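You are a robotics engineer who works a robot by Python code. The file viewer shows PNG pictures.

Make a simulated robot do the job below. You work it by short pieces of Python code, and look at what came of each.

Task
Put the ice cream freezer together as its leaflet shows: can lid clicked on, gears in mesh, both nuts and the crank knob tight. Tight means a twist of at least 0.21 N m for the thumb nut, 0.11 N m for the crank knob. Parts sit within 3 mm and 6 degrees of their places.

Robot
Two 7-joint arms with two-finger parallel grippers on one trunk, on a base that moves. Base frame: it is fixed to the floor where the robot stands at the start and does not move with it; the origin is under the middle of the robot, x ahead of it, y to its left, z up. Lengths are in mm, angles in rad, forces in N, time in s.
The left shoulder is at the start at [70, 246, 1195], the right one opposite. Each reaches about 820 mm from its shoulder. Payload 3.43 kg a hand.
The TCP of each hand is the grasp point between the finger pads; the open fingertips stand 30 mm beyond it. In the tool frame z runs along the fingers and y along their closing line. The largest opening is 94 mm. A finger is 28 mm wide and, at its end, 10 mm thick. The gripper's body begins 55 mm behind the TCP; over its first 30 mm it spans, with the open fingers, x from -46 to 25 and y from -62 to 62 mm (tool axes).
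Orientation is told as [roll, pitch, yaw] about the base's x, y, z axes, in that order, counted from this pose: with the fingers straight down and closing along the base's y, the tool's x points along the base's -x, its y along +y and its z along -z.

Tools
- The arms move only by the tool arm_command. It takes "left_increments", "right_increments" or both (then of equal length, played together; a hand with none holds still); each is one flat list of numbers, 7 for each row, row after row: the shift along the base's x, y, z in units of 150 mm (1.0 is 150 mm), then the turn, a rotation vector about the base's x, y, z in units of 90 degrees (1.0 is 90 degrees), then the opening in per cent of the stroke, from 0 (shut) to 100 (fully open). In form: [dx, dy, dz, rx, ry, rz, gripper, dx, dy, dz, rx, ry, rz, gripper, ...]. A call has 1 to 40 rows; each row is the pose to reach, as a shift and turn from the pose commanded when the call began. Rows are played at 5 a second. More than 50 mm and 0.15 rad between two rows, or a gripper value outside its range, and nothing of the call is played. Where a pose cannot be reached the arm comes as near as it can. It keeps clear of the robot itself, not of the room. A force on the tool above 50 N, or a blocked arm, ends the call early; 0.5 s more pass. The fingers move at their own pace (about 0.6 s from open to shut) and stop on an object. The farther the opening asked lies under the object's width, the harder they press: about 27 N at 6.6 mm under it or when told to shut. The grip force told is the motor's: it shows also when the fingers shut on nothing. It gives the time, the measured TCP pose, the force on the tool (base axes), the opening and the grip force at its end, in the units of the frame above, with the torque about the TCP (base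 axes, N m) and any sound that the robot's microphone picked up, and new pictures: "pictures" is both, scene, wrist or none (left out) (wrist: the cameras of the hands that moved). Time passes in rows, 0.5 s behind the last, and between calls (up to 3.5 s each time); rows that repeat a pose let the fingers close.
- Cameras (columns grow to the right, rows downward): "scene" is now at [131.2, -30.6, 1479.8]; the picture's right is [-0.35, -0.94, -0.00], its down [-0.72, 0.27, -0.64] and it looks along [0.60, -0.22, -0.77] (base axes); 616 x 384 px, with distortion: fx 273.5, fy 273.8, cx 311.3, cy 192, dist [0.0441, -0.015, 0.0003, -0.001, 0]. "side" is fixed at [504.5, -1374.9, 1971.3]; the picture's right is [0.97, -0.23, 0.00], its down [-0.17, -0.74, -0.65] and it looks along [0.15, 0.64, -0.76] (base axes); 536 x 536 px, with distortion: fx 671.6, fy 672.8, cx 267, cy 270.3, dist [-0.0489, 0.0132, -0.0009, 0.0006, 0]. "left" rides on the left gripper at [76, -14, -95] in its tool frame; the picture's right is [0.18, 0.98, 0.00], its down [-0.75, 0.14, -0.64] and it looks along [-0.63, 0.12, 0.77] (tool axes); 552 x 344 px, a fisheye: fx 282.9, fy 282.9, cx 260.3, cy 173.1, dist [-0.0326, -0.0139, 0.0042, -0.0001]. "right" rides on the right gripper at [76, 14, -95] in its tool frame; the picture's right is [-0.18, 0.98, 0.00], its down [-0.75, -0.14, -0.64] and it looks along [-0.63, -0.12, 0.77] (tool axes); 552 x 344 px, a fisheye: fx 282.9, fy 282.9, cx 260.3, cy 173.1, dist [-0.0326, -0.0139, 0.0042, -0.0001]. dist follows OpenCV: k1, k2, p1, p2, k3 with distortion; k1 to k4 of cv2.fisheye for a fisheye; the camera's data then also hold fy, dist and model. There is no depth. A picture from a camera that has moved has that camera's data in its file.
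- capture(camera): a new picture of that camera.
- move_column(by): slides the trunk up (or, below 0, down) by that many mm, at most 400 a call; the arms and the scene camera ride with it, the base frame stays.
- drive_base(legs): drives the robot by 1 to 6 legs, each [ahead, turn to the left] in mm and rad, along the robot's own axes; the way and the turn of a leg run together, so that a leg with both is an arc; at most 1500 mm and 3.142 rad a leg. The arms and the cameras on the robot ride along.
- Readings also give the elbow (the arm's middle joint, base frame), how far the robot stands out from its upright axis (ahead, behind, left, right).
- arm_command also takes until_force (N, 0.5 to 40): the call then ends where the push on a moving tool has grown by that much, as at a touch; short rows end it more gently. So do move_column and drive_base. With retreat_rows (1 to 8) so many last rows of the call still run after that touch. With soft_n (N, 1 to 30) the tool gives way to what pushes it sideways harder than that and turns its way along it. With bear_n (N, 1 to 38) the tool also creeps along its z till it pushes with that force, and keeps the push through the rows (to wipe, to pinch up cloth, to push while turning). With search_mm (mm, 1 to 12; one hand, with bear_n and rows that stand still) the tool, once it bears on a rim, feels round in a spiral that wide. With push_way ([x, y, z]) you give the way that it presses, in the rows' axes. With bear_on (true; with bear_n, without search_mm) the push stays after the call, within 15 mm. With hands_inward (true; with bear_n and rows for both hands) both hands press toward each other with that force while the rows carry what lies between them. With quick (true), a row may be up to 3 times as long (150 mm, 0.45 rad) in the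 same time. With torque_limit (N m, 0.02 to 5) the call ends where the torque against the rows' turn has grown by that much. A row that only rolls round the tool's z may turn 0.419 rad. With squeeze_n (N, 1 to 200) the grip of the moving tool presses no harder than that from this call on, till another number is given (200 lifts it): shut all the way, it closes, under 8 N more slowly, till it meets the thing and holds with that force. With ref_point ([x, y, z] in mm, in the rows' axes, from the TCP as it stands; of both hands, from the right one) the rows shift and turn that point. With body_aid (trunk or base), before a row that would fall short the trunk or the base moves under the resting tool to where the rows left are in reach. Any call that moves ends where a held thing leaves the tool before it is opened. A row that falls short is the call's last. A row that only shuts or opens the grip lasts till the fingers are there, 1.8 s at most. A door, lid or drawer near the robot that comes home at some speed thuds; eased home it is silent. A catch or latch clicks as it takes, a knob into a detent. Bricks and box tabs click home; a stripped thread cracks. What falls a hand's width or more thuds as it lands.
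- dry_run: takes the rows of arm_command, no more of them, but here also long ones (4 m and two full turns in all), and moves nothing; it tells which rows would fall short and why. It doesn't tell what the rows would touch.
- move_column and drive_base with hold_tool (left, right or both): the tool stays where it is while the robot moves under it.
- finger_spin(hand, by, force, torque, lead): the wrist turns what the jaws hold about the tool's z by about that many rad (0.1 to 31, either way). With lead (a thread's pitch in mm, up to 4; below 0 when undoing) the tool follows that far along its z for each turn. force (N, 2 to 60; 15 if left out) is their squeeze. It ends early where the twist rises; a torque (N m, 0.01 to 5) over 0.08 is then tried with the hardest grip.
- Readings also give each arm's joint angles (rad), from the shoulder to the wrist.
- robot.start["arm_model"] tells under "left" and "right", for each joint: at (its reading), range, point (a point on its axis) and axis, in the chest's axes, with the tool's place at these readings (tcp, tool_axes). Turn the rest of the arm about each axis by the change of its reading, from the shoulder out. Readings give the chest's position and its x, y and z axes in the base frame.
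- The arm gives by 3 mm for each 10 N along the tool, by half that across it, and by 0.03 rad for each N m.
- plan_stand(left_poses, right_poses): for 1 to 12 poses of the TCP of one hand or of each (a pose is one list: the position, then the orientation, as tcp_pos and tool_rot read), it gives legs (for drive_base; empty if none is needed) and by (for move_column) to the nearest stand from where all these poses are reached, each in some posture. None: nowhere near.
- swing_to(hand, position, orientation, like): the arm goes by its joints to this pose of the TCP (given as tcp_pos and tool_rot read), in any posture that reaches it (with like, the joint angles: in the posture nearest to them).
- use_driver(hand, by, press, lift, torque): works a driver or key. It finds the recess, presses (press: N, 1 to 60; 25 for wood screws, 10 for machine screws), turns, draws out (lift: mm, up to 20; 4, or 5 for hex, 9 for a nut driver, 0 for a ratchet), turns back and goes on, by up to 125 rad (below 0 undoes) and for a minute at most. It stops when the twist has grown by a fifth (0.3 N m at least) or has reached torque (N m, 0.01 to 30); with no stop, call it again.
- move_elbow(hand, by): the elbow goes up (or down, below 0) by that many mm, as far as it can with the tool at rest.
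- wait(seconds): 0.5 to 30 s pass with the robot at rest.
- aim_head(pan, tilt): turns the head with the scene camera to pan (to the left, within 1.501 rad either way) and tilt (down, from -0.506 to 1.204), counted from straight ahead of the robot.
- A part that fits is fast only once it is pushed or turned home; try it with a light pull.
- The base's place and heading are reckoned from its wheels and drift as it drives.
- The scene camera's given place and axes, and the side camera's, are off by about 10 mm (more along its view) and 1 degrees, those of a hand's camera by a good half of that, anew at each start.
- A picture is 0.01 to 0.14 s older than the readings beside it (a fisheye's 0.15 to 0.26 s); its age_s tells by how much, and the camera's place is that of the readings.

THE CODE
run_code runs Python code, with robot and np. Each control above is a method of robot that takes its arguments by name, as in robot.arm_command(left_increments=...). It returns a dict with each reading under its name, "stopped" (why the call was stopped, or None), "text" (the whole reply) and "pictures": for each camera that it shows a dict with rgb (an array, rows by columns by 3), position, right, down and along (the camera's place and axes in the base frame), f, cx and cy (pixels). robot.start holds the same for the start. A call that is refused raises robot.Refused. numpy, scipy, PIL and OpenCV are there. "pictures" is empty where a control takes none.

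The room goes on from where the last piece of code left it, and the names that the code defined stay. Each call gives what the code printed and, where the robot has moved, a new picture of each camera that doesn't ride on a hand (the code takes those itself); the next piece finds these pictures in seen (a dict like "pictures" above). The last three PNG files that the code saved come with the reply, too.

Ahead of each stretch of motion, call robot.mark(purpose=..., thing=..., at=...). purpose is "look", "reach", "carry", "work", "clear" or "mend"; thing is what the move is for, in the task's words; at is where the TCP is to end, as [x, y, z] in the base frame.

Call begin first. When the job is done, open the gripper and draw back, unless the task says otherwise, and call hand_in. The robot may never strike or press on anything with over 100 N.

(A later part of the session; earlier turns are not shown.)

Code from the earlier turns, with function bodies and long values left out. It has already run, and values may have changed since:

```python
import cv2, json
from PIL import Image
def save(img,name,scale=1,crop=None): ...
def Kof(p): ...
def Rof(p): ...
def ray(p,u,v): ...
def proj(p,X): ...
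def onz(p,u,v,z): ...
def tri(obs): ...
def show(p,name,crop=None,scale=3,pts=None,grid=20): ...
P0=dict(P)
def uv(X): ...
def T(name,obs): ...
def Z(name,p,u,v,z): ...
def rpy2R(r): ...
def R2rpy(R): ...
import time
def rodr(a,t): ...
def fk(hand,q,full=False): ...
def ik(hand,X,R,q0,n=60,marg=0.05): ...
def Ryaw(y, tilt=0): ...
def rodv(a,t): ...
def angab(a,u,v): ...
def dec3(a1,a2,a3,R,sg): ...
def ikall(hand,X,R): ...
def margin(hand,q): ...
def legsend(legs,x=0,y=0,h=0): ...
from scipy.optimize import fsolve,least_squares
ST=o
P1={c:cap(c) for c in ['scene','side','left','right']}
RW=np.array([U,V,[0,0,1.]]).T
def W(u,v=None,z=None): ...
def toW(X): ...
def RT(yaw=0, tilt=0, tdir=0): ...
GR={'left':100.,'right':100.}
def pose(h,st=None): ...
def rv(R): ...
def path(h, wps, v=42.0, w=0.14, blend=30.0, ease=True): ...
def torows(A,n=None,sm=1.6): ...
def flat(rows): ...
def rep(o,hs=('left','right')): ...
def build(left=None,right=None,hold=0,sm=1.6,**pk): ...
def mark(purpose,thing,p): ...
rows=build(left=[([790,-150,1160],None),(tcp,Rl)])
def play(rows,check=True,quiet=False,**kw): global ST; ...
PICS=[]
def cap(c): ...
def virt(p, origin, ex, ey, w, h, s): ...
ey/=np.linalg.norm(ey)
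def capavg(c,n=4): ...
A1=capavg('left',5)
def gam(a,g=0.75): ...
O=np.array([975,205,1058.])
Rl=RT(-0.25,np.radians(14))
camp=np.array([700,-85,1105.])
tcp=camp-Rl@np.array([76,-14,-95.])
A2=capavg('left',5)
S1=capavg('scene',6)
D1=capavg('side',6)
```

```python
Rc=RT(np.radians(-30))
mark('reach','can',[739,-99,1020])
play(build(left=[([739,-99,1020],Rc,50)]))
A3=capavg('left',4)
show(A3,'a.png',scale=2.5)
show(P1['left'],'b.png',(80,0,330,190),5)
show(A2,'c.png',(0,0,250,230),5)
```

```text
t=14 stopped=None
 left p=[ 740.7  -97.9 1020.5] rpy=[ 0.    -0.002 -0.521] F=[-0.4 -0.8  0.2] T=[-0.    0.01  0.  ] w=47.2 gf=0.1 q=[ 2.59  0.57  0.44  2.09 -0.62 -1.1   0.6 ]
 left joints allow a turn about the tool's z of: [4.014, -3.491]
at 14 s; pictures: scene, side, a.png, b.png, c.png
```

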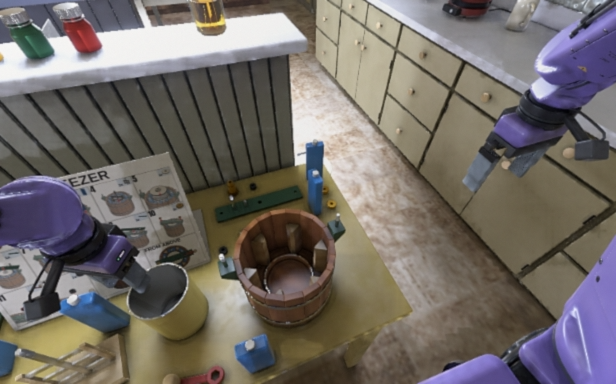

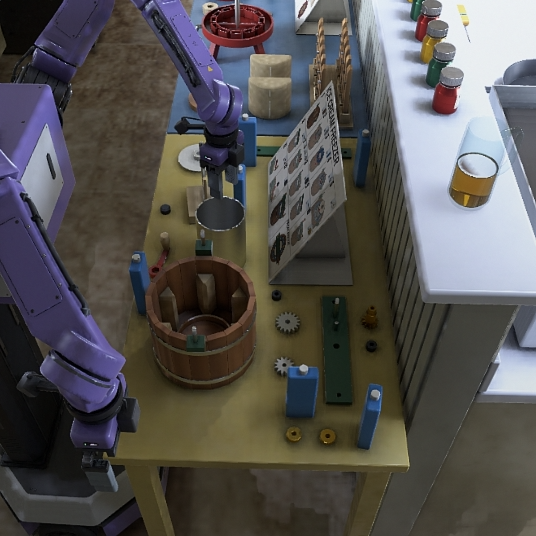

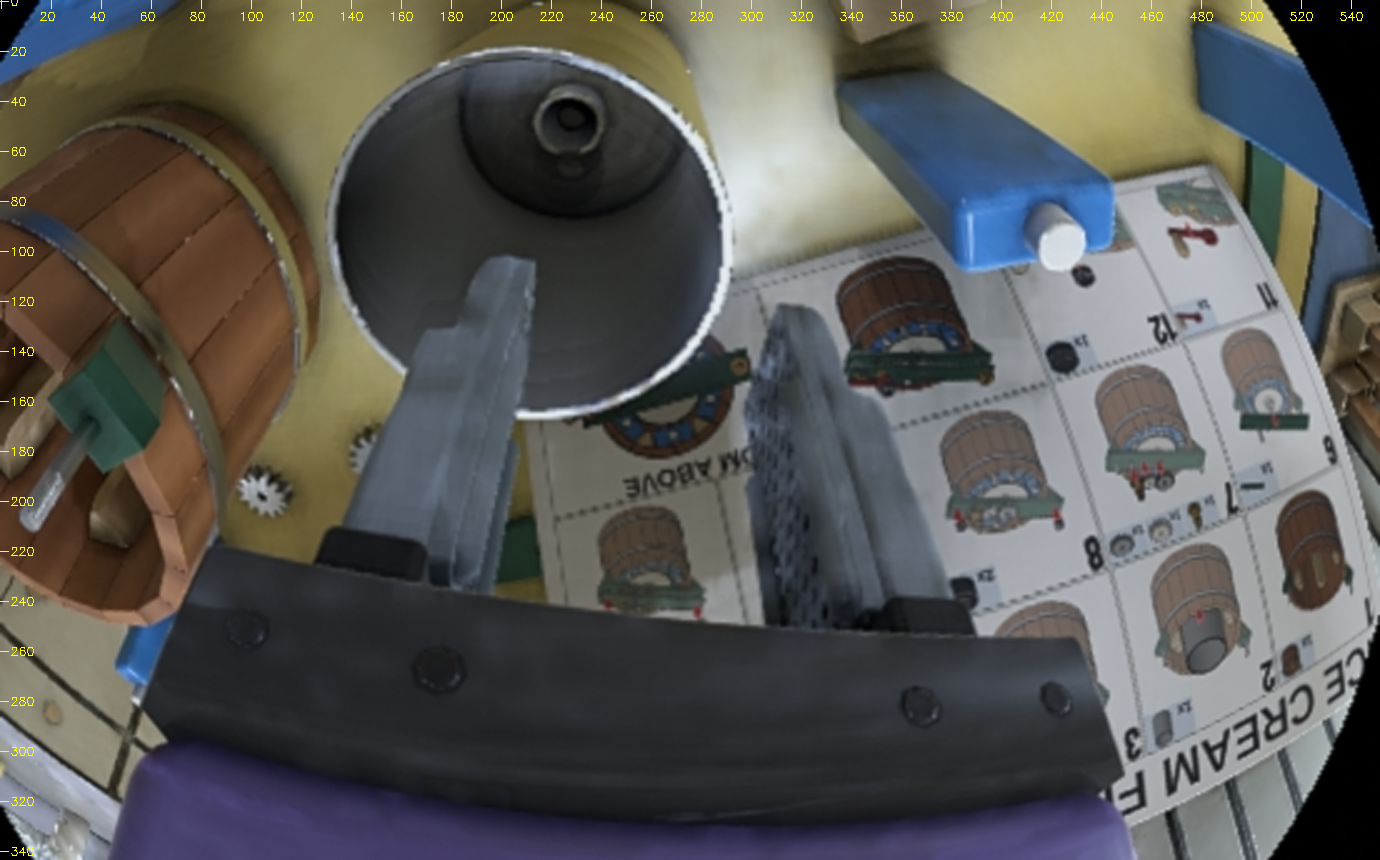

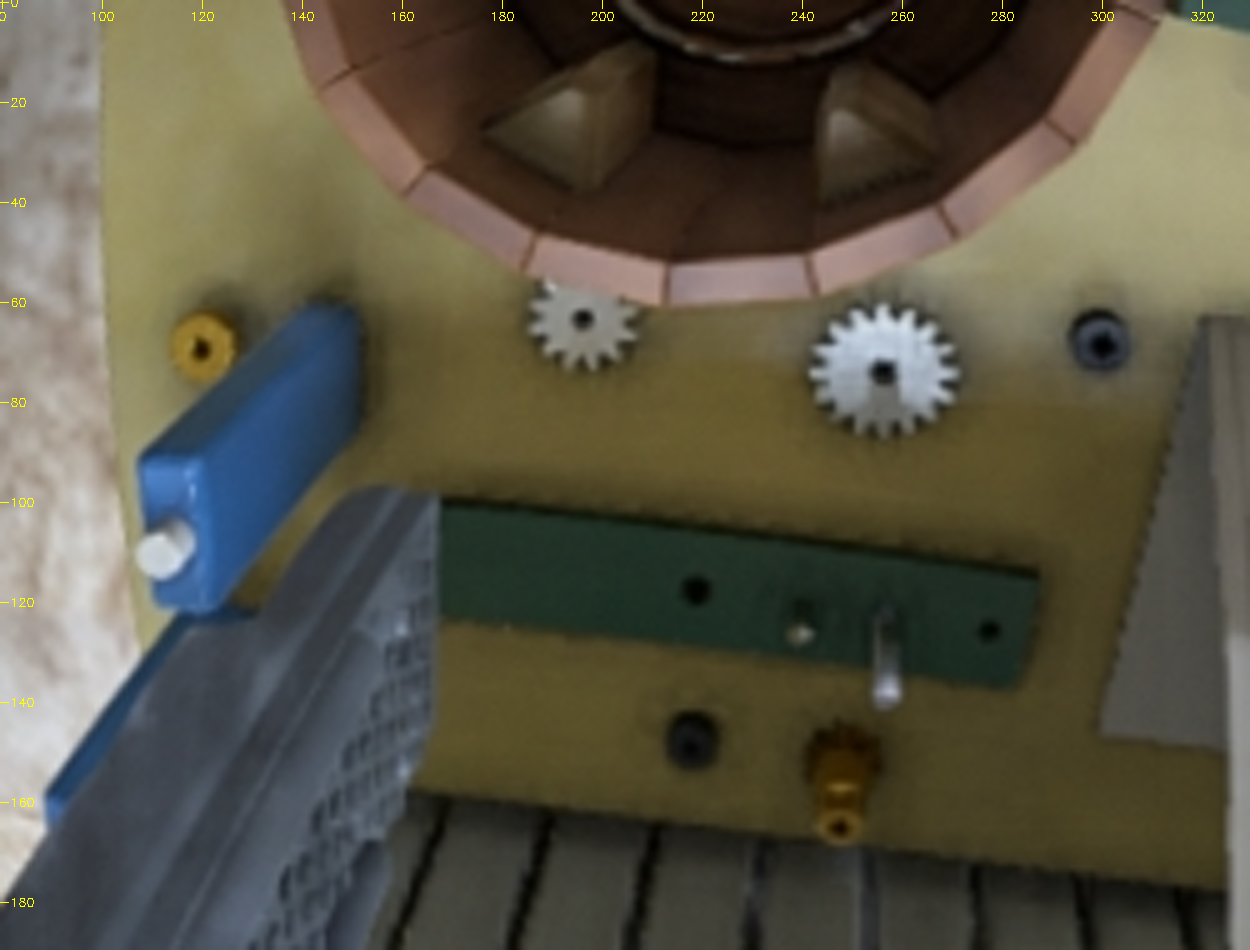

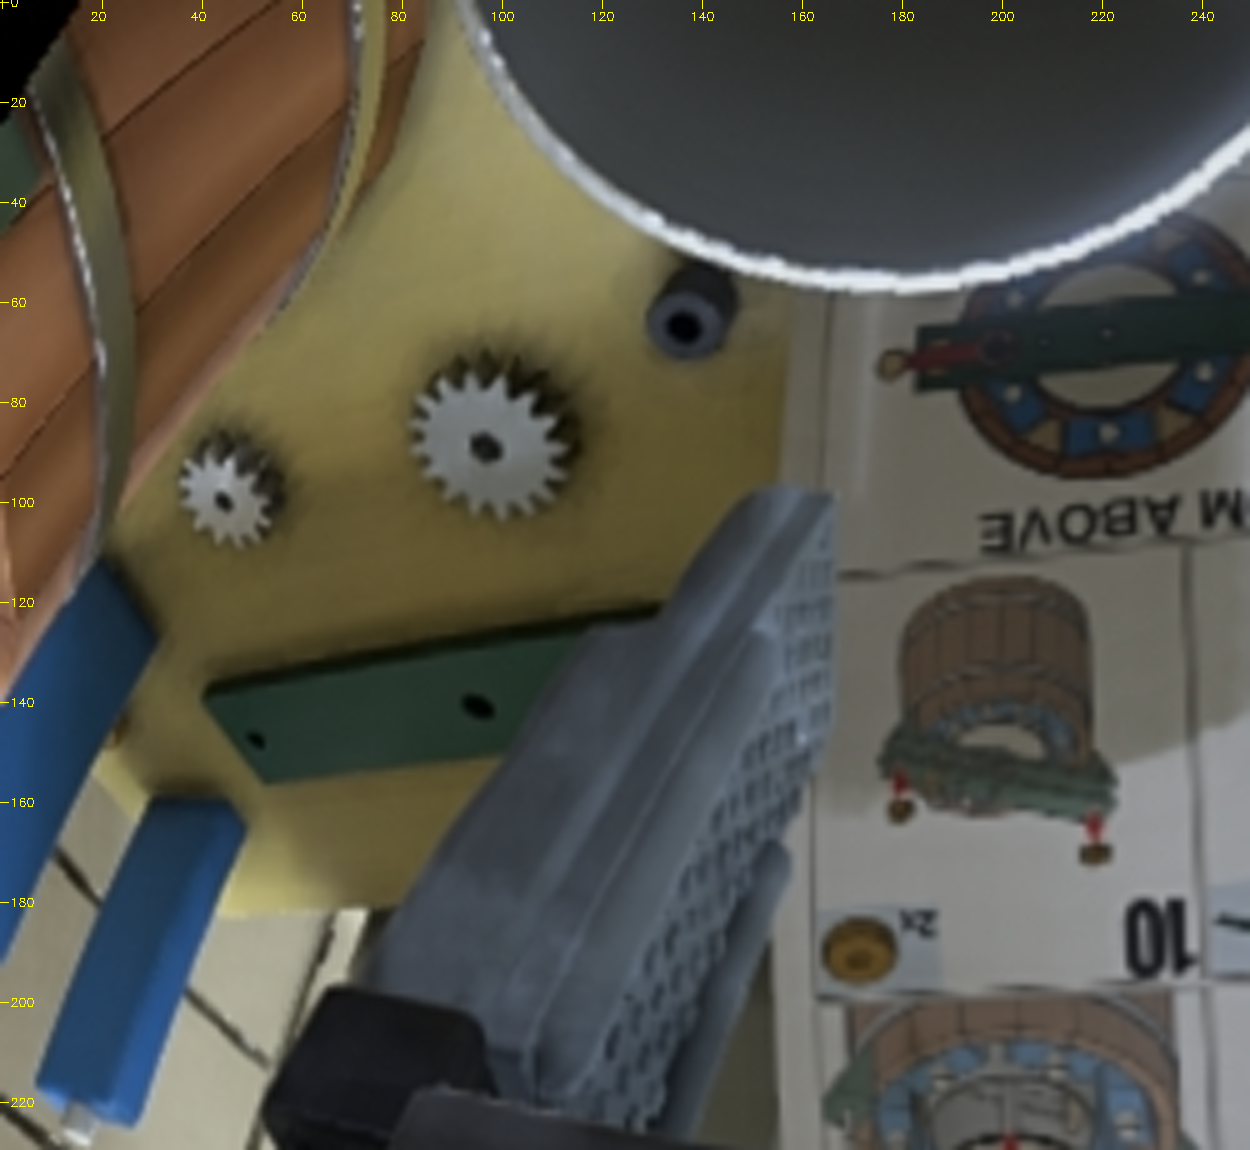

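```python
for k,p in P1.items(): p['cam']=k
for k,p in P0.items(): p['cam']=k; p['stand']=0
def planeX(O_,ex,ey_,xy): return np.array(O_)+np.outer(xy[:,0],ex)+np.outer(xy[:,1],ey_)
def gray(a): return cv2.cvtColor(a,cv2.COLOR_RGB2GRAY).astype(np.float32)
def match_plane(views,O_,ex,ey_,w,h,s=1.5,half=16,srch=14,minq=0.85,ncorn=60):
    ims=[gray(virt(p,O_,ex,ey_,w,h,s)) for p in views]; tracks=[]
    ims=[cv2.GaussianBlur(i,(0,0),1.2) for i in ims]
    for r in range(min(3,len(views))):
        cs=cv2.goodFeaturesToTrack(ims[r],ncorn,0.03,18,blockSize=9)
        for c in cs[:,0].astype(int):
            x,y=c
            if min(x,y)<half+srch or x>=ims[r].shape[1]-half-srch or y>=ims[r].shape[0]-half-srch: continue
            t=ims[r][y-half:y+half+1,x-half:x+half+1]
            if t.min()<3: continue
            tr=[(r,np.array([x,y],float))]
            for j in range(len(views)):
                if j==r: continue
                m=cv2.matchTemplate(ims[j][y-half-srch:y+half+srch+1,x-half-srch:x+half+srch+1],t,cv2.TM_CCOEFF_NORMED)
                _,q,_,(a,b)=cv2.minMaxLoc(m)
                if q<minq or min(a,b)==0 or max(a,b)==2*srch: continue
                da=.5*(m[b,a-1]-m[b,a+1])/(m[b,a-1]-2*m[b,a]+m[b,a+1]); db=.5*(m[b-1,a]-m[b+1,a])/(m[b-1,a]-2*m[b,a]+m[b+1,a])
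                tr.append((j,np.array([x+a+da-srch,y+b+db-srch])))
            if len(tr)>=3: tracks.append([(views[j],*proj(views[j],planeX(O_,ex,ey_,xy[None]/s)@RW.T)[0]) for j,xy in tr])
    return tracks
views=[A1,A2,A3,P1['left'],S1]
TR=match_plane(views,O,np.array([0,-1.,0]),ey,410,300,srch=22)
print(len(TR),[sum(any(o[0] is v for o in t) for t in TR) for v in views])
Xs=np.array([toW(tri(t)[0]) for t in TR]); es=np.array([max(tri(t)[1]) for t in TR]); print(np.median(es))
c=Xs[es<5].mean(0); n=np.linalg.svd(Xs[es<5]-c)[2]; print(c,n[2])
show(A3,'a.png',(0,120,170,290),7); show(A1,'b.png',(0,0,130,130),8); show(D1,'c.png',(120,190,400,460),4.5)
```

```text
94 [87, 83, 75, 79, 54]
2.8
[897.26049071  48.92667814 915.44457831] [ 0.87599242  0.00128219 -0.48232316]
at 14 s; pictures: a.png, b.png, c.png
```

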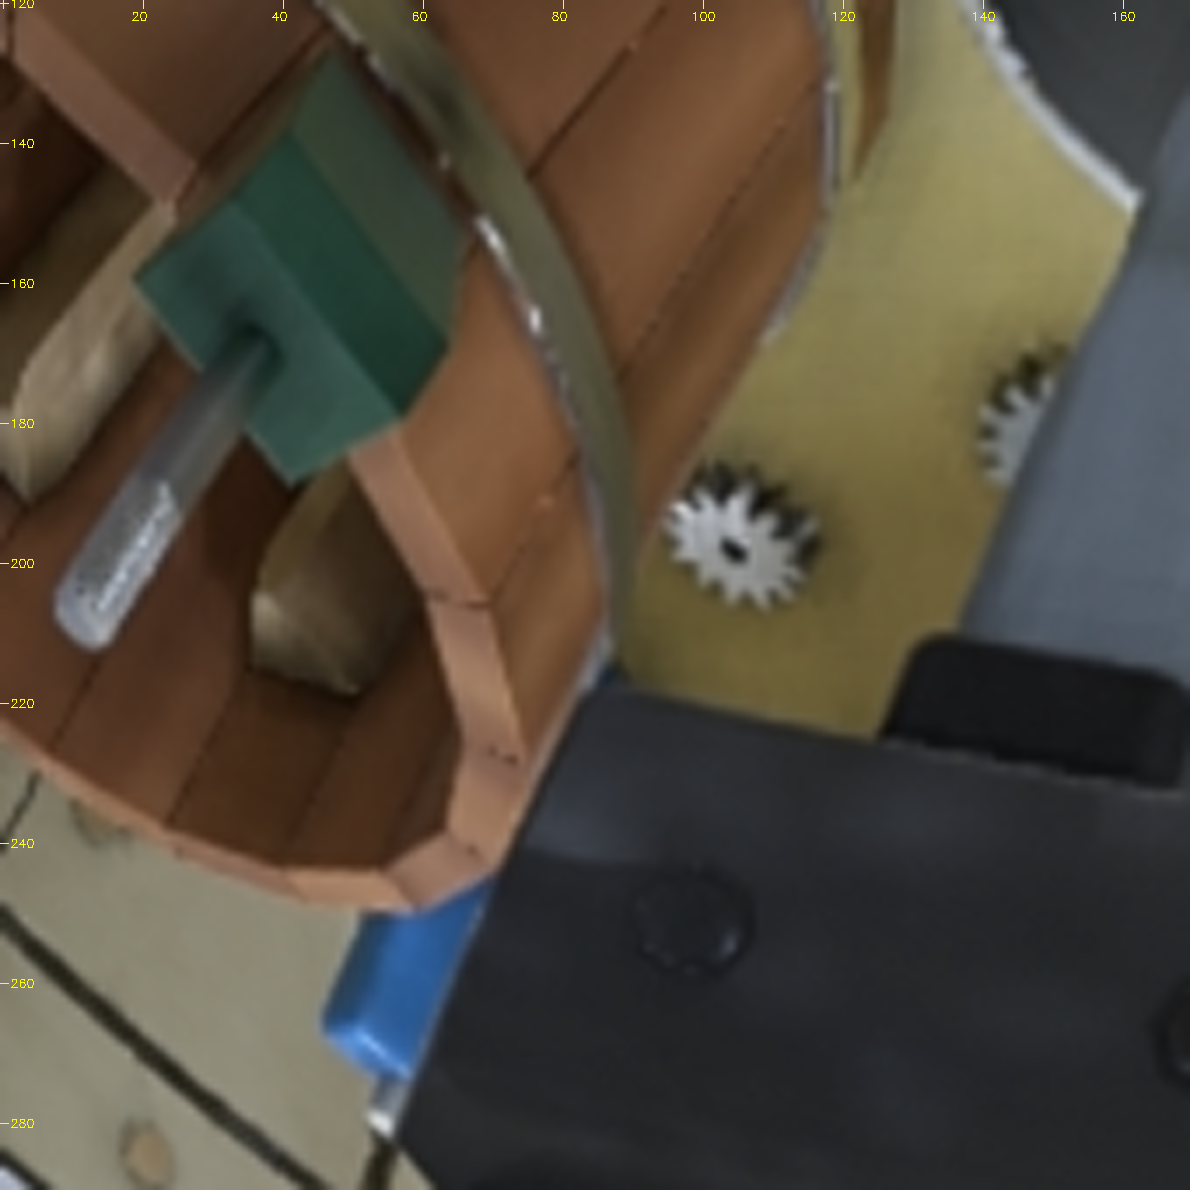

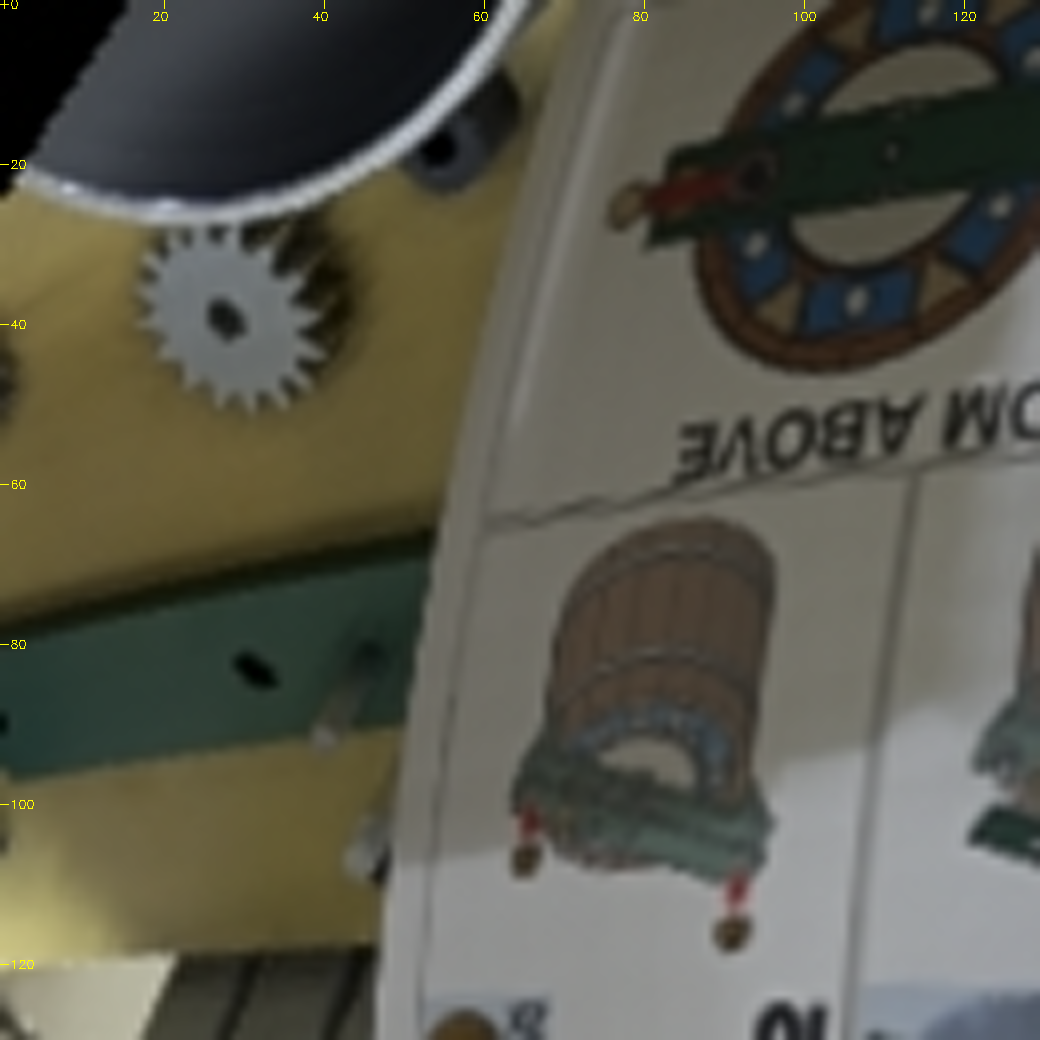

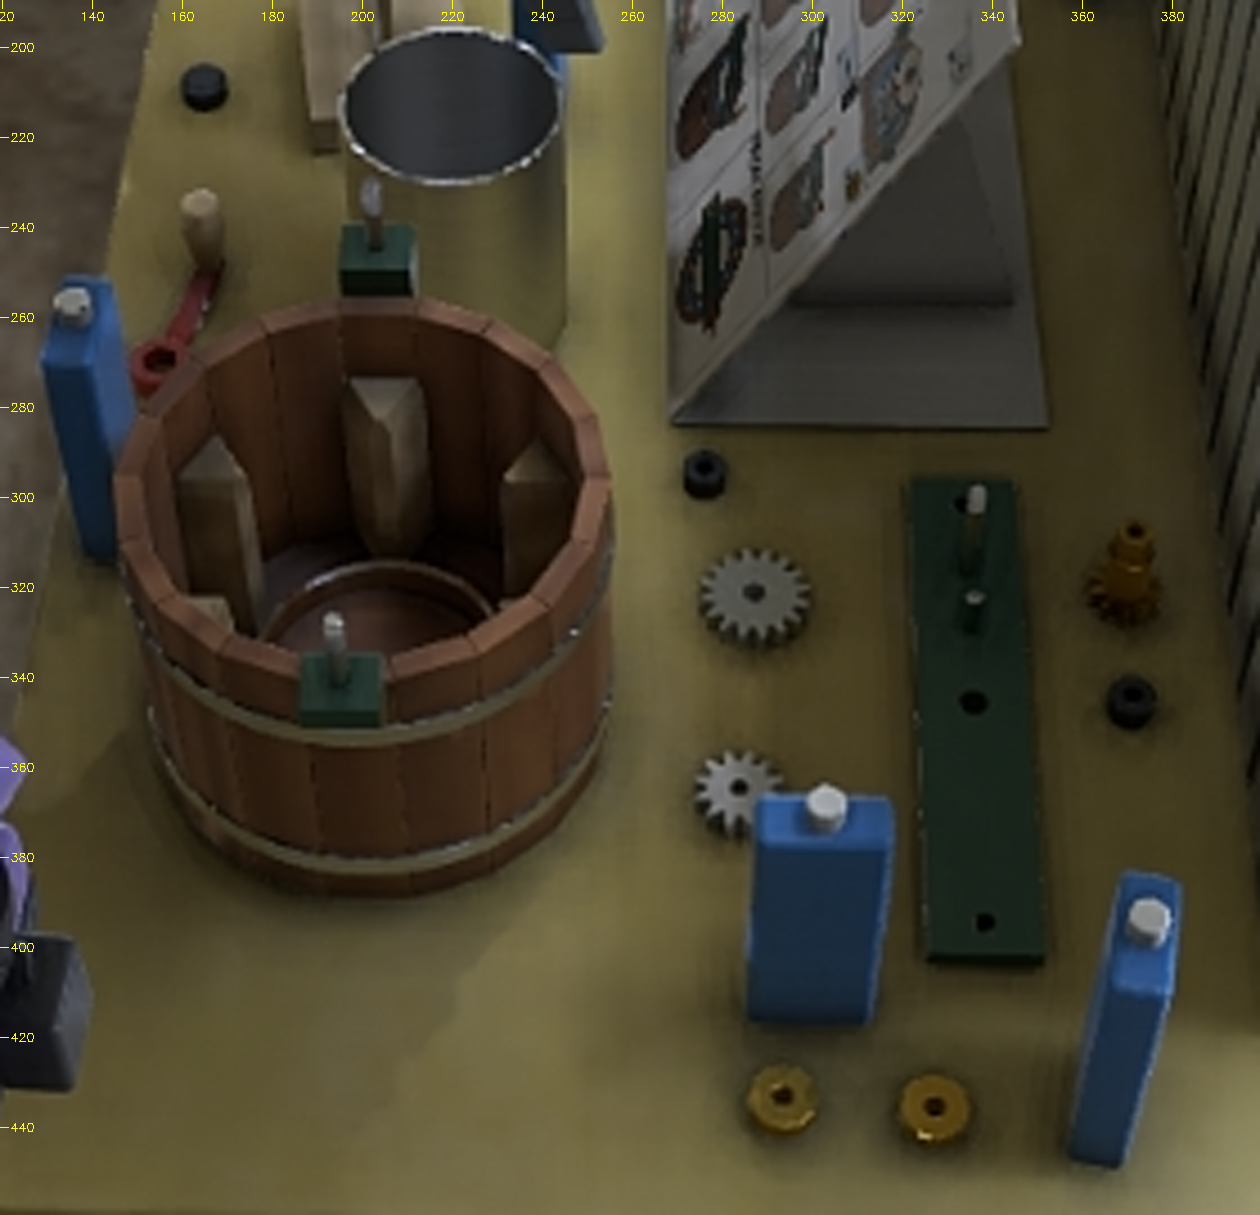

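```python
LM={}
def add(p,x0,y0,s,**kw):
    for k,(X,Y) in kw.items():
        LM[k]=[o for o in LM.get(k,[]) if o[0] is not p]+[(p,x0+X/s-.5,y0+Y/s-.5)]
L1=P1['left']
add(S1,110,120,4,sp1=(452,519),sp2=(572,263),pin_top=(478,246),barC=(599,328),barL=(445,373),barR=(741,287),nut1=(886,336),cap5=(822,210),cap1=(559,897),studL=(445,541),studR=(912,379),post=(486,311),hub=(421,1018))
add(L1,80,0,5,nut1=(201,348),sg=(583,319),bg=(883,372),sp1=(1101,344),barC=(696,590),barL=(989,630),idl=(800,633),post=(888,699),sp2=(692,746),pin_top=(839,828),cap5=(158,557))
add(A2,0,0,5,sp1=(684,327),bg=(486,448),sg=(224,501),barC=(477,706),barR=(256,740))
add(A3,0,120,7,sg=(735,549),studL=(83,622),eLin=(135,276),eLon=(228,200),eLof=(402,425),eLif=(293,485))
add(A1,0,0,8,bg=(225,319),barC=(255,670),sp1=(437,150),idl=(325,738))
add(D1,120,190,4.5,sp1=(705,467),bg=(754,593),sg=(739,788),barC=(974,702),barR=(985,922),pin_top=(1135,530),sp2=(1132,695),nut1=(783,1096),nut2=(934,1106),cap5=(826,799),cap6=(1150,915),cap1=(72,299),studL=(371,185),studR=(333,619),post=(976,490),idl=(975,596),hub=(159,362),eLon=(341,227),eLof=(414,226),eLif=(411,268),eLin=(339,268),cap2=(534,-100))
add(A3,0,0,2.5,cap2=(1063,246)); add(A2,0,0,2,cap2=(842,68)); add(S1,0,0,2,cap2=(145,598))
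CAL={c:np.zeros(6) for c in ('left','right','scene','side')}
def cal(p,c=None,extra=None):
    c=CAL[p['cam']] if c is None else c
    if extra is not None: c=c+extra
    R=Rof(p); q=dict(p); q['position']=np.array(p['position'])+R.T@c[:3]; Rn=cv2.Rodrigues(c[3:]*1.0)[0]@R
    if 'odo' in p and p['odo'] is not None:
        Ro,to=p['odo']; q['position']=Ro@q['position']+to; Rn=Rn@Ro.T
    q['right'],q['down'],q['along']=Rn; return q
from scipy.sparse import lil_matrix
PRI={'left':[4,4,4,.008,.008,.008],'right':[4,4,4,.008,.008,.008],'scene':[8,8,12,.015,.015,.015],'side':[15,15,20,.02,.02,.02]}
def ba(tracks,sig,cams=('left','right','scene','side'),pp=(.4,.0015),verbose=True,cal0=None,pri=None):
    pri=pri or PRI
    pics=[]; 
    for t in tracks:
        for o in t:
            if not any(o[0] is p for p in pics): pics.append(o[0])
    obs=[[(i,o[1],o[2],sig[i]) for i,t in enumerate(tracks) for o in t if o[0] is p] for p in pics]; obs=[np.array(o) for o in obs]
    X0=np.array([tri([(cal(o[0]),o[1],o[2]) for o in t])[0] for t in tracks]); nc=len(cams); npi=len(pics)
    x0=np.r_[np.concatenate([CAL[c] for c in cams]),np.zeros(6*npi),X0.ravel()]
    def un(x): return {c:x[6*i:6*i+6] for i,c in enumerate(cams)},x[6*nc:6*nc+6*npi].reshape(-1,6),x[6*nc+6*npi:].reshape(-1,3)
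    def res(x,split=False):
        C,E,X=un(x); r=[]
        for j,p in enumerate(pics):
            o=obs[j]; d=(proj(cal(p,C.get(p['cam']),E[j]),X[o[:,0].astype(int)])-o[:,1:3])
            if split: r.append(d); continue
            d=d/o[:,3:4]; n=np.linalg.norm(d,axis=1,keepdims=True); r.append((d/np.sqrt(np.sqrt(1+(n/1.5)**2))).ravel())
        if split: return r
        return np.concatenate(r+[(C[c]-(cal0[c] if cal0 else 0))/pri[c] for c in cams]+[(E/np.repeat(pp,3)).ravel()])
    sc=np.r_[np.tile([1,1,1,.003,.003,.003],nc+npi),np.ones(X0.size)]
    s=least_squares(res,x0,x_scale=sc,max_nfev=25,method='trf'); C,E,X=un(s.x)
    cov=np.sqrt(np.diag(np.linalg.pinv(s.jac.T@s.jac)))
    if verbose:
        for i,c in enumerate(cams): print(c,C[c][:3].round(1),C[c][3:].round(4),'+-',cov[6*i:6*i+3].round(1),cov[6*i+3:6*i+6].round(4))
        for j,(p,d) in enumerate(zip(pics,res(s.x,True))): print(' ',p['cam'],p.get('id'),len(d),'med px %.2f max %.2f'%(np.median(np.linalg.norm(d,axis=1)),np.linalg.norm(d,axis=1).max()),E[j].round(3))
    return C,E,X,pics
good=[t for t,e in zip(TR,es) if e<7]
names=[k for k in LM if len(LM[k])>1]
t0=time.time()
C,E,X,pics=ba(good+[LM[k] for k in names],[.35]*len(good)+[.45]*len(names),cams=('left','scene','side')); print(time.time()-t0)
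for k,x in zip(names,X[len(good):]): print(k,toW(x).round(1))
Xl=X[:len(good)]@RW; c=Xl.mean(0); n=np.linalg.svd(Xl-c); print(c,n[2][2],np.std((Xl-c)@n[2][2]))
```

```text
left [ 3.   1.3 -0.5] [-0.0009 -0.0032  0.0019] +- [1.9 1.9 1.7] [0.0039 0.0025 0.003 ]
scene [ 0.1 -3.4 -8.8] [-0.0123 -0.0011  0.0111] +- [2.5 3.1 2.1] [0.0044 0.0036 0.0032]
side [ 16.8 -11.4   3.6] [-0.0086 -0.005   0.0075] +- [6.4 7.6 4.9] [0.0054 0.0048 0.005 ]
  left 1 88 med px 0.09 max 4.02 [-0.136  0.331 -0.286 -0.001  0.003  0.   ]
  left 2 86 med px 0.06 max 0.51 [ 0.171 -0.423  0.247 -0.002 -0.002 -0.001]
  left 5 80 med px 0.11 max 2.91 [ 0.081  0.135  0.053  0.004 -0.003  0.003]
  left None 88 med px 0.11 max 7.43 [-0.086 -0.03  -0.019 -0.001  0.001 -0.002]
  scene 3 66 med px 0.13 max 3.69 [ 0.    -0.009 -0.01  -0.    -0.     0.   ]
  side 4 20 med px 0.12 max 0.36 [ 0.012 -0.008  0.001 -0.    -0.     0.   ]
14.914377450942993
sp1 [ 858.6 -240.5  814.6]
sp2 [1061.2 -370.   813.1]
pin_top [1062.3 -304.8  855.3]
barC [ 986.9 -374.8  811.1]
barL [ 986.7 -256.1  810.9]
barR [ 986.9 -493.2  811.7]
nut1 [ 897.8 -582.   814.5]
cap5 [ 909.1 -528.8  961.7]
cap1 [ 568.4 -272.5  962.3]
studL [ 709.3 -264.  1033.2]
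studR [ 715.1 -499.7 1033.3]
post [ 986.1 -297.1  872.4]
hub [ 579.2 -181.4  816.3]
sg [ 877.2 -427.3  813.2]
bg [ 883.9 -316.   813. ]
idl [ 986.8 -331.4  835.5]
eLin [ 692.9 -276.8  992.4]
eLon [ 692.3 -251.2  992.1]
eLof [ 724.6 -249.8  992.4]
eLif [ 725.2 -276.3  993. ]
cap2 [763.4  13.2 962. ]
[896.76415249  39.64080803 918.56674586] [ 0.87141546  0.02576101 -0.48986882] 3.0778704124229037
at 14 s; pictures: none, as the robot has not moved
```

```python
for c in C: CAL[c]=C[c].copy()
PT={k:toW(x) for k,x in zip(names,X[len(good):])}
for p,e in zip(pics,E): p['extra']=e
def cc(p): return cal(p,None,p.get('extra'))
def pj(p,Xw): return proj(cc(p),np.atleast_2d(Xw)@RW.T)
def atz(p,u,v,z): return toW(onz(cc(p),u,v,z))
def t3(obs): X,e=tri([(cc(o[0]),o[1],o[2]) for o in obs]); return toW(X).round(1),e
def top(p,c,z,half=40,s=6,g=0.8,hv=None):
    hv=hv or half
    a=virt(cc(p),[c[0]+half,c[1]+hv,z],[0,-1,0],[-1,0,0],2*hv,2*half,s); return np.ascontiguousarray(gam(a,g))
def topmark(a,c,half,s,hv=None,step=10):
    hv=hv or half
    for v in range(int(np.ceil((c[1]-hv)/step))*step,int(c[1]+hv),step):
        X=int(round((c[1]+hv-v)*s)); cv2.line(a,(X,0),(X,6),(255,255,0),1); cv2.putText(a,str(v),(X-16,18),0,0.35,(255,255,0),1)
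    for u in range(int(np.ceil((c[0]-half)/step))*step,int(c[0]+half),step):
        Y=int(round((c[0]+half-u)*s)); cv2.line(a,(0,Y),(6,Y),(255,255,0),1); cv2.putText(a,str(u),(8,Y+4),0,0.35,(255,255,0),1)
    return a
def circ(c,r,n=72,a0=0,a1=2*np.pi):
    a=np.linspace(a0,a1,n,endpoint=False); return np.c_[c[0]+r*np.cos(a),c[1]+r*np.sin(a),np.full(n,c[2])]
from scipy.ndimage import map_coordinates
def samp(p,Xw,ch=None):
    q=pj(p,Xw.reshape(-1,3)); im=gray(p['rgb']) if ch is None else ch
    return map_coordinates(im,[q[:,1],q[:,0]],order=3,mode='constant',cval=np.nan).reshape(Xw.shape[:-1])
def ringpts(p,c,r,dr=6,mode='ridge',n=72,thr=15,ch=None):
    rs=np.arange(-dr,dr+.01,.1); Xw=np.stack([circ(c,r+d,n) for d in rs],1); I=samp(p,Xw,ch); out=[]
    for i in range(n):
        f=I[i]
        if np.isnan(f).any(): continue
        if mode=='ridge': k=f.argmax(); ok=f[k]-max(f[0],f[-1])>thr
        else:
            g=np.gradient(f)*{'up':1,'down':-1}[mode]*10 if mode!='abs' else np.abs(np.gradient(f))*10
            k=g.argmax(); ok=g[k]>thr
        if ok and 2<k<len(rs)-3: out.append(pj(p,Xw[i,k])[0])
    return np.array(out).reshape(-1,2)
def rays(p,px):
    q=cc(p); d=np.array([ray(q,*x)[1] for x in px]).reshape(-1,3)@RW; return toW(q['position']),d
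def fitring(sets,c,r,fixz=False,fixr=False,fs=.4):
    RS=[rays(p,px) for p,px in sets if len(px)]
    def res(x):
        out=[]
        for o,d in RS:
            Pp=o+d*((x[2]-o[2])/d[:,2:3]); out.append(np.hypot(Pp[:,0]-x[0],Pp[:,1]-x[1])-x[3])
        return np.concatenate(out+[[(x[2]-c[2])*(50 if fixz else 1e-3),(x[3]-r)*(50 if fixr else 1e-3)]])
    s=least_squares(res,[*c,r],loss='soft_l1',f_scale=fs); return s.x.round(2),round(float(np.median(np.abs(s.fun))),2)
c=np.array([735,-128,955.]);r=52
for it in range(3):
    sets=[(p,ringpts(p,c,r,9 if it==0 else 4,thr=25)) for p in (A1,A2,A3,L1,S1,D1)]
    x,e=fitring(sets,c,r); c=x[:3];r=x[3]; print(x,e,[len(s[1]) for s in sets])
for s in sets: print(s[0]['cam'],fitring([s],c,r,fixz=True,fixr=True))
CAN=c.copy();CANR=r
tc=(PT['studL']+PT['studR'])/2
ims=[topmark(top(p,tc,985,140,2.4),tc,140,2.4,step=20) for p in (S1,D1,L1,P1['right'])]
Image.fromarray(np.vstack([np.hstack(ims[:2]),np.hstack(ims[2:])])).save('a.png')
```

```text
[ 730.39 -127.81  951.17   53.81] 0.35 [17, 30, 51, 56, 43, 48]
[ 730.37 -127.76  951.02   53.82] 0.39 [16, 28, 45, 54, 48, 55]
[ 730.36 -127.76  951.03   53.82] 0.4 [16, 28, 45, 54, 48, 55]
left (array([ 729.87, -127.7 ,  951.03,   53.82]), 0.18)
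left (array([ 730.58, -127.69,  951.03,   53.82]), 0.23)
left (array([ 730.79, -127.67,  951.03,   53.82]), 0.24)
left (array([ 730.26, -127.85,  951.03,   53.82]), 0.21)
scene (array([ 729.81, -128.1 ,  951.03,   53.82]), 0.28)
side (array([ 730.68, -127.44,  951.03,   53.82]), 0.26)
at 14 s; pictures: a.png
```

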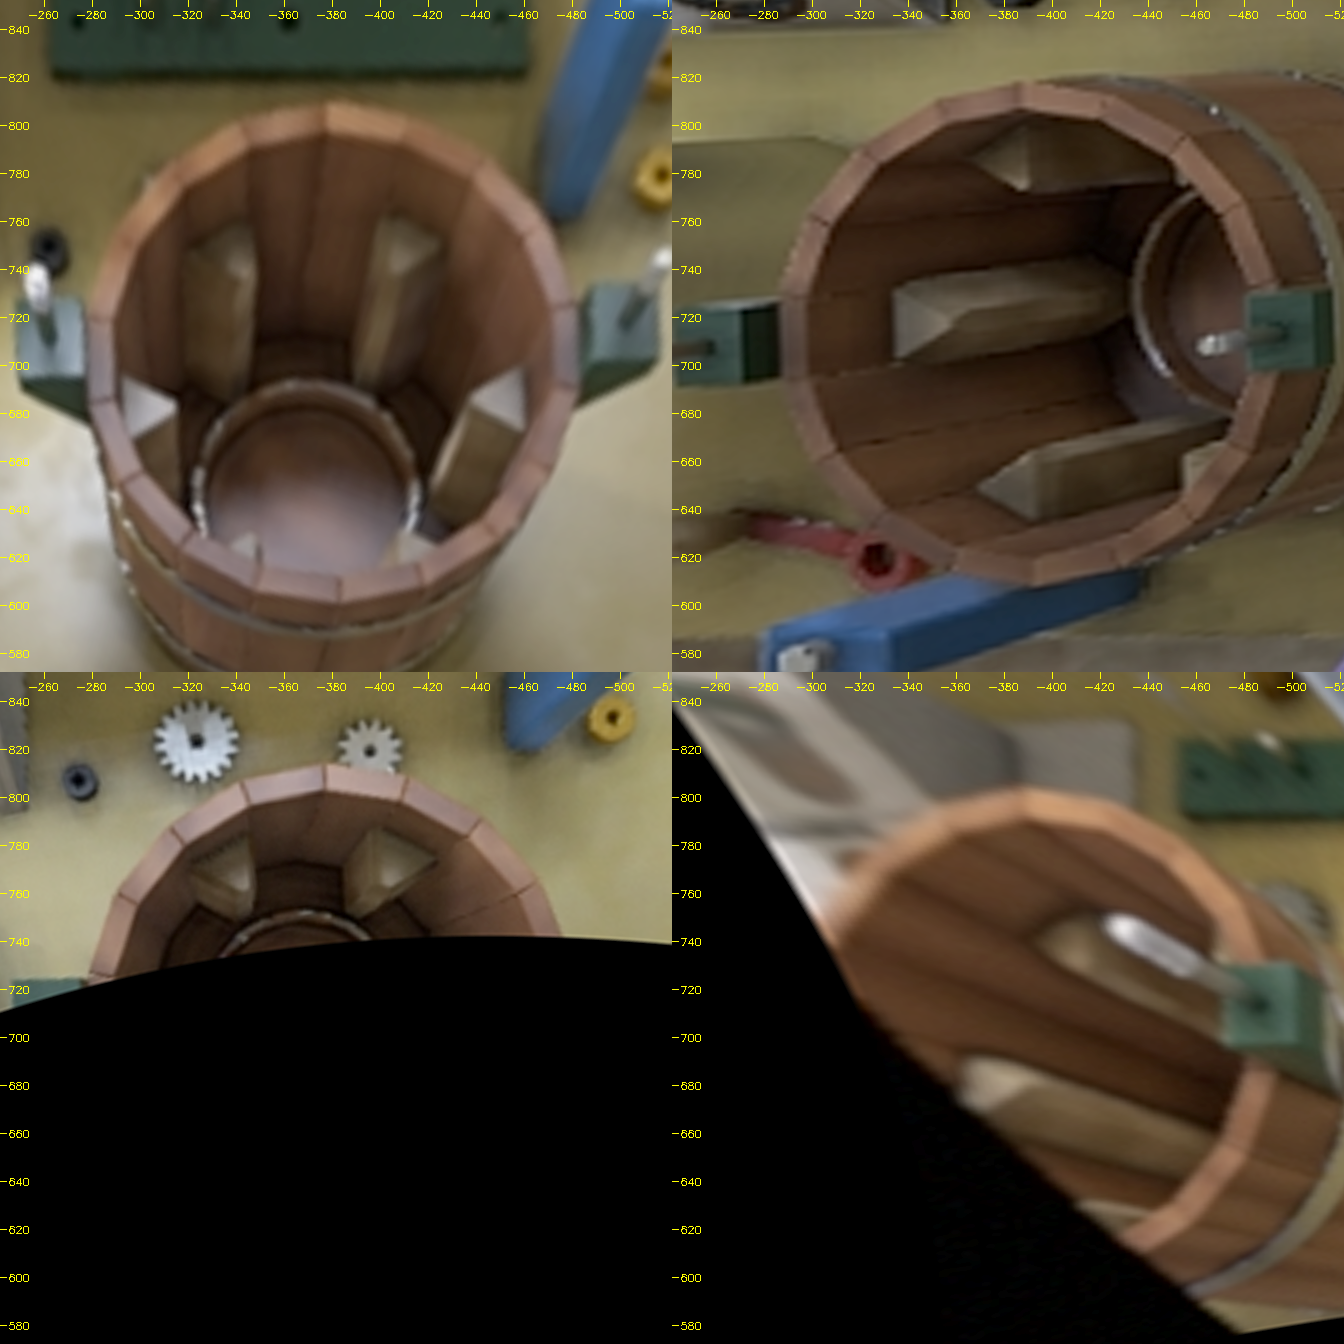

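```python
def ob(p,c,z,half,s,X,Y,hv=None):
    hv=hv or half
    return (p,*pj(p,[c[0]+half-Y/s,c[1]+hv-X/s,z])[0])
f=lambda p,X,Y: ob(p,tc,985,140,2.4,X%672,Y%672)
print('far vertex',t3([f(S1,328,101),f(D1,1024,82),f(L1,326,764)]))
print('near vertex',t3([f(S1,342,603),f(D1,1036,586)]))
print('rib wall far',t3([f(S1,122,378),f(D1,893,290)]),'near',t3([f(S1,128,436),f(D1,893,362)]),'tip',t3([f(S1,178,408),f(D1,955,322)]))
print('far-left rib',t3([f(S1,249,226),f(L1,245,832)]),t3([f(S1,185,250),f(L1,187,878),f(D1,972,162)]),'tip',t3([f(L1,250,893),f(D1,1026,190)]))
c=np.array([712,-382,830.]);r=57
for zz in (820,830,840):
    print(zz,atz(S1,*f(S1,306,380)[1:],zz),atz(S1,*f(S1,196,500)[1:],zz),atz(S1,*f(S1,419,500)[1:],zz),atz(D1,*f(D1,1135,300)[1:],zz),atz(L1,*f(L1,305,912)[1:],zz))
for nm,c0 in (('pack1',PT['cap1']),('pack2',PT['cap2']),('pack5',PT['cap5'])):
    pass
ims=[]
for p,c0 in ((S1,PT['cap1']),(D1,PT['cap1']),(A3,PT['cap2']),(A2,PT['cap2']),(L1,PT['cap5']),(D1,PT['cap5'])):
    ims.append(topmark(top(p,c0,951,45,5),c0,45,5))
Image.fromarray(np.vstack([np.hstack(ims[:3]),np.hstack(ims[3:])])).save('a.png')
```

```text
far vertex (array([ 817.8, -379.4,  974.2]), [0.5, 0.3, 0.5])
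near vertex (array([ 605. , -385.3,  974.4]), [0.5, 0.5])
rib wall far (array([ 724.1, -288.4,  931.2]), [1.1, 1.1]) near (array([ 693.9, -292.1,  936.5]), [0.1, 0.1]) tip (array([ 710.3, -314.6,  930.4]), [0.6, 0.6])
far-left rib (array([ 800.8, -346.6,  919.8]), [1.5, 1.5]) (array([ 779.9, -318. ,  928.9]), [3.2, 3.9, 2.0]) tip (array([ 768.5, -347.2,  932.7]), [0.3, 0.3])
820 [ 780.81050538 -383.34930612  820.        ] [ 714.42489368 -322.49582873  820.        ] [ 714.42489368 -445.86242381  820.        ] [ 706.33426588 -308.84040839  820.        ] [ 773.59139234 -384.78248792  820.        ]
830 [ 775.54247168 -382.50065273  830.        ] [ 710.14992736 -322.5574871   830.        ] [ 710.14992736 -444.07863197  830.        ] [ 707.60014568 -316.47209223  830.        ] [ 772.29623417 -383.8217225   830.        ]
840 [ 770.27443798 -381.65199934  840.        ] [ 705.87496103 -322.61914547  840.        ] [ 705.87496103 -442.29484014  840.        ] [ 708.86602548 -324.10377608  840.        ] [ 771.00107601 -382.86095709  840.        ]
at 14 s; pictures: a.png
```

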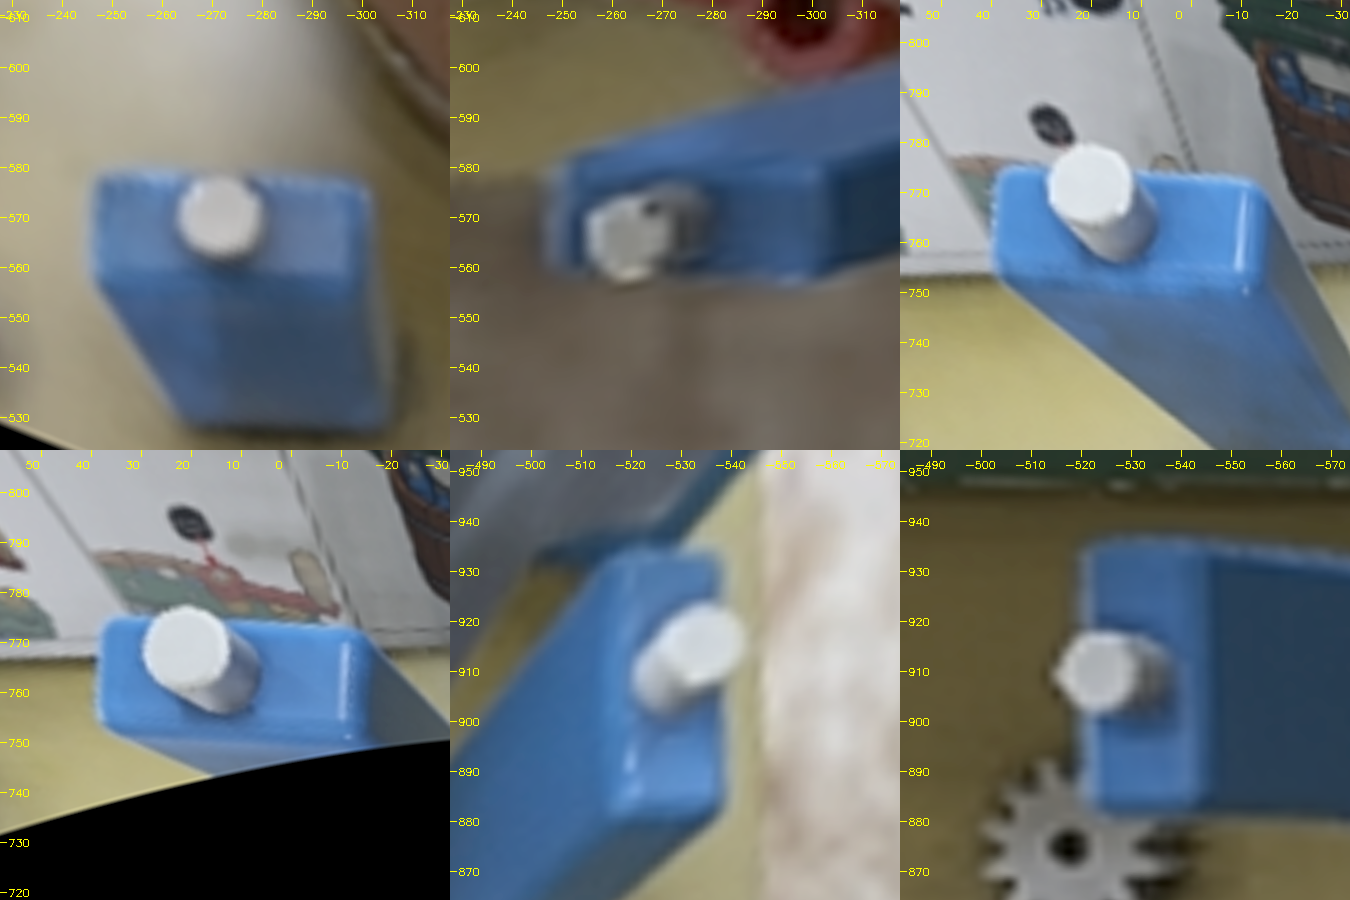

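```python
TUB=np.array([711.8,-382.3]); TY=np.radians(1.5)
a=np.radians(61.5); dirc=np.array([np.cos(a),np.sin(a),0]); Rc=RT(a-np.pi/2)
g=CAN+dirc*52.8; g[2]=939
mark('reach','can',g)
play(build(left=[([g[0],g[1],995],Rc,32),(g,None,32,25)],hold=1))
def grip(h,val,n=1,**kw):
    r=np.zeros((n,7)); r[:,6]=val; return play({h:r},check=False,**kw)
B1=cap('left'); show(B1,'a.png',scale=2)
```

```text
t=15 stopped=None
 left p=[754.5 -80.7 938.4] rpy=[-0.003  0.008 -0.504] F=[-0.1  0.6  0.8] T=[0.   0.   0.01] w=30.3 gf=0.0 q=[ 2.37  0.55  0.4   2.01 -0.82 -0.91  0.59]
 left joints allow a turn about the tool's z of: [4.014, -3.665]
at 15 s; pictures: scene, side, a.png
```

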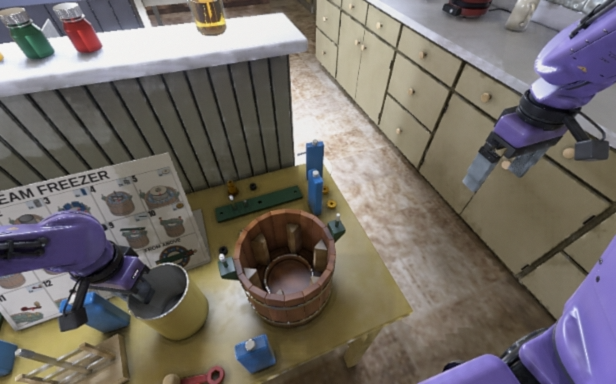

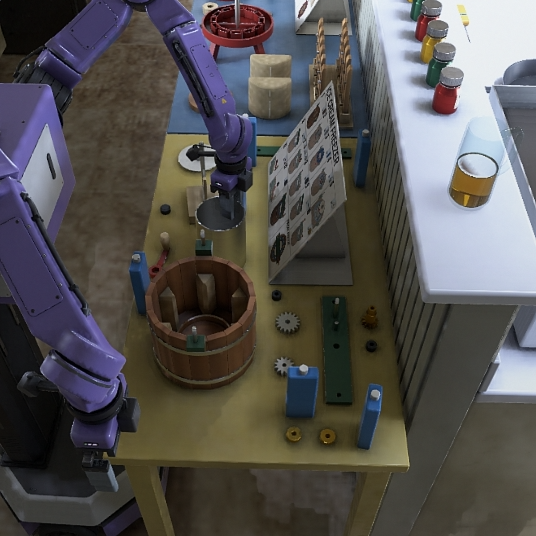

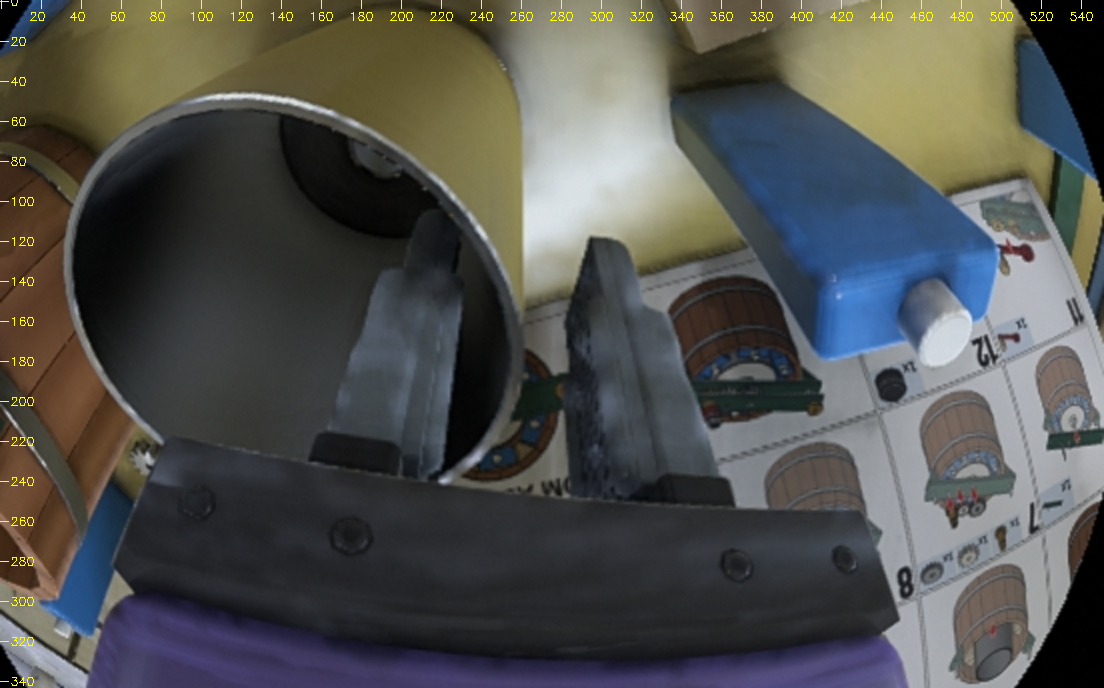

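```python
def toolpts(p,pts):
    # project tool-frame points in a hand picture
    h=p['cam']; X,R=pose(h,p['st']); return proj(cal(p),(X+np.array(pts,float)@R.T)@RW.T)
for p,w in ((B1,30.3),(A3,47.2),(A2,94.2)):
    print(w,toolpts(p,[[14,w/2,30],[-14,w/2,30],[14,-w/2,30],[-14,-w/2,30]]).round(1).tolist())
c=CAN.copy()
for it in range(2):
    x,e=fitring([(B1,ringpts(B1,c,CANR,3,thr=20))],CAN,CANR,fixr=True); c=x[:3]
print('can in B1',x,e)
mark('reach','can',g)
grip('left',0)
B2=cap('left')
x,e=fitring([(B2,ringpts(B2,c,CANR,3,thr=20))],CAN,CANR,fixr=True); print('can gripped',x,e)
p,R=pose('left'); off=p-np.r_[x[:2],951]; print('off',off)
tg=np.r_[TUB+off[:2],1165]
mark('carry','can',tg)
play(build(left=[([p[0],p[1],1000],Rc,0,28),([p[0],p[1]-10,1195],Rc,0),([tg[0],tg[1]+30,1195],None,0),(tg,None,0,30)],hold=1))
B3=cap('left'); S2=capavg('scene'); D2=capavg('side')
show(B3,'a.png',scale=2); show(S2,'b.png',(160,100,400,360),4)
```

```text
30.3 [[289.4, 114.2], [277.0, 157.8], [229.6, 104.0], [222.9, 149.4]]
47.2 [[305.8, 118.4], [292.3, 160.8], [214.3, 103.0], [209.2, 148.1]]
94.2 [[345.1, 125.8], [328.6, 166.2], [166.1, 96.3], [165.7, 141.6]]
can in B1 [ 731.9  -126.97  952.1    53.82] 0.31
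t=16 stopped=None
 left p=[754.6 -80.3 938.3] rpy=[-0.003  0.005 -0.503] F=[-0.3 -1.   1.4] T=[-0.05 -0.   -0.04] w=6.6 gf=27.0 q=[ 2.37  0.55  0.4   2.01 -0.82 -0.91  0.59]
 left joints allow a turn about the tool's z of: [4.014, -3.665] | left_mean force: [-0.5, -0.36, 0.6] | right_mean force: [-0.15, -0.05, -0.24]
can gripped [ 728.52 -123.6   953.43   53.82] 0.34
off [ 26.08140201  43.28496975 -12.7       ]
t=19 stopped=None
 left p=[ 737.5 -340.1 1165.2] rpy=[ 0.008 -0.002 -0.495] F=[-0.  -0.2 -3.2] T=[ 0.15 -0.11  0.  ] w=6.6 gf=27.1 q=[ 2.64 -0.04  0.84  1.54  0.05 -1.47  0.86]
 left joints allow a turn about the tool's z of: [5.236, -1.571]
at 19 s; pictures: scene, side, a.png, b.png
```

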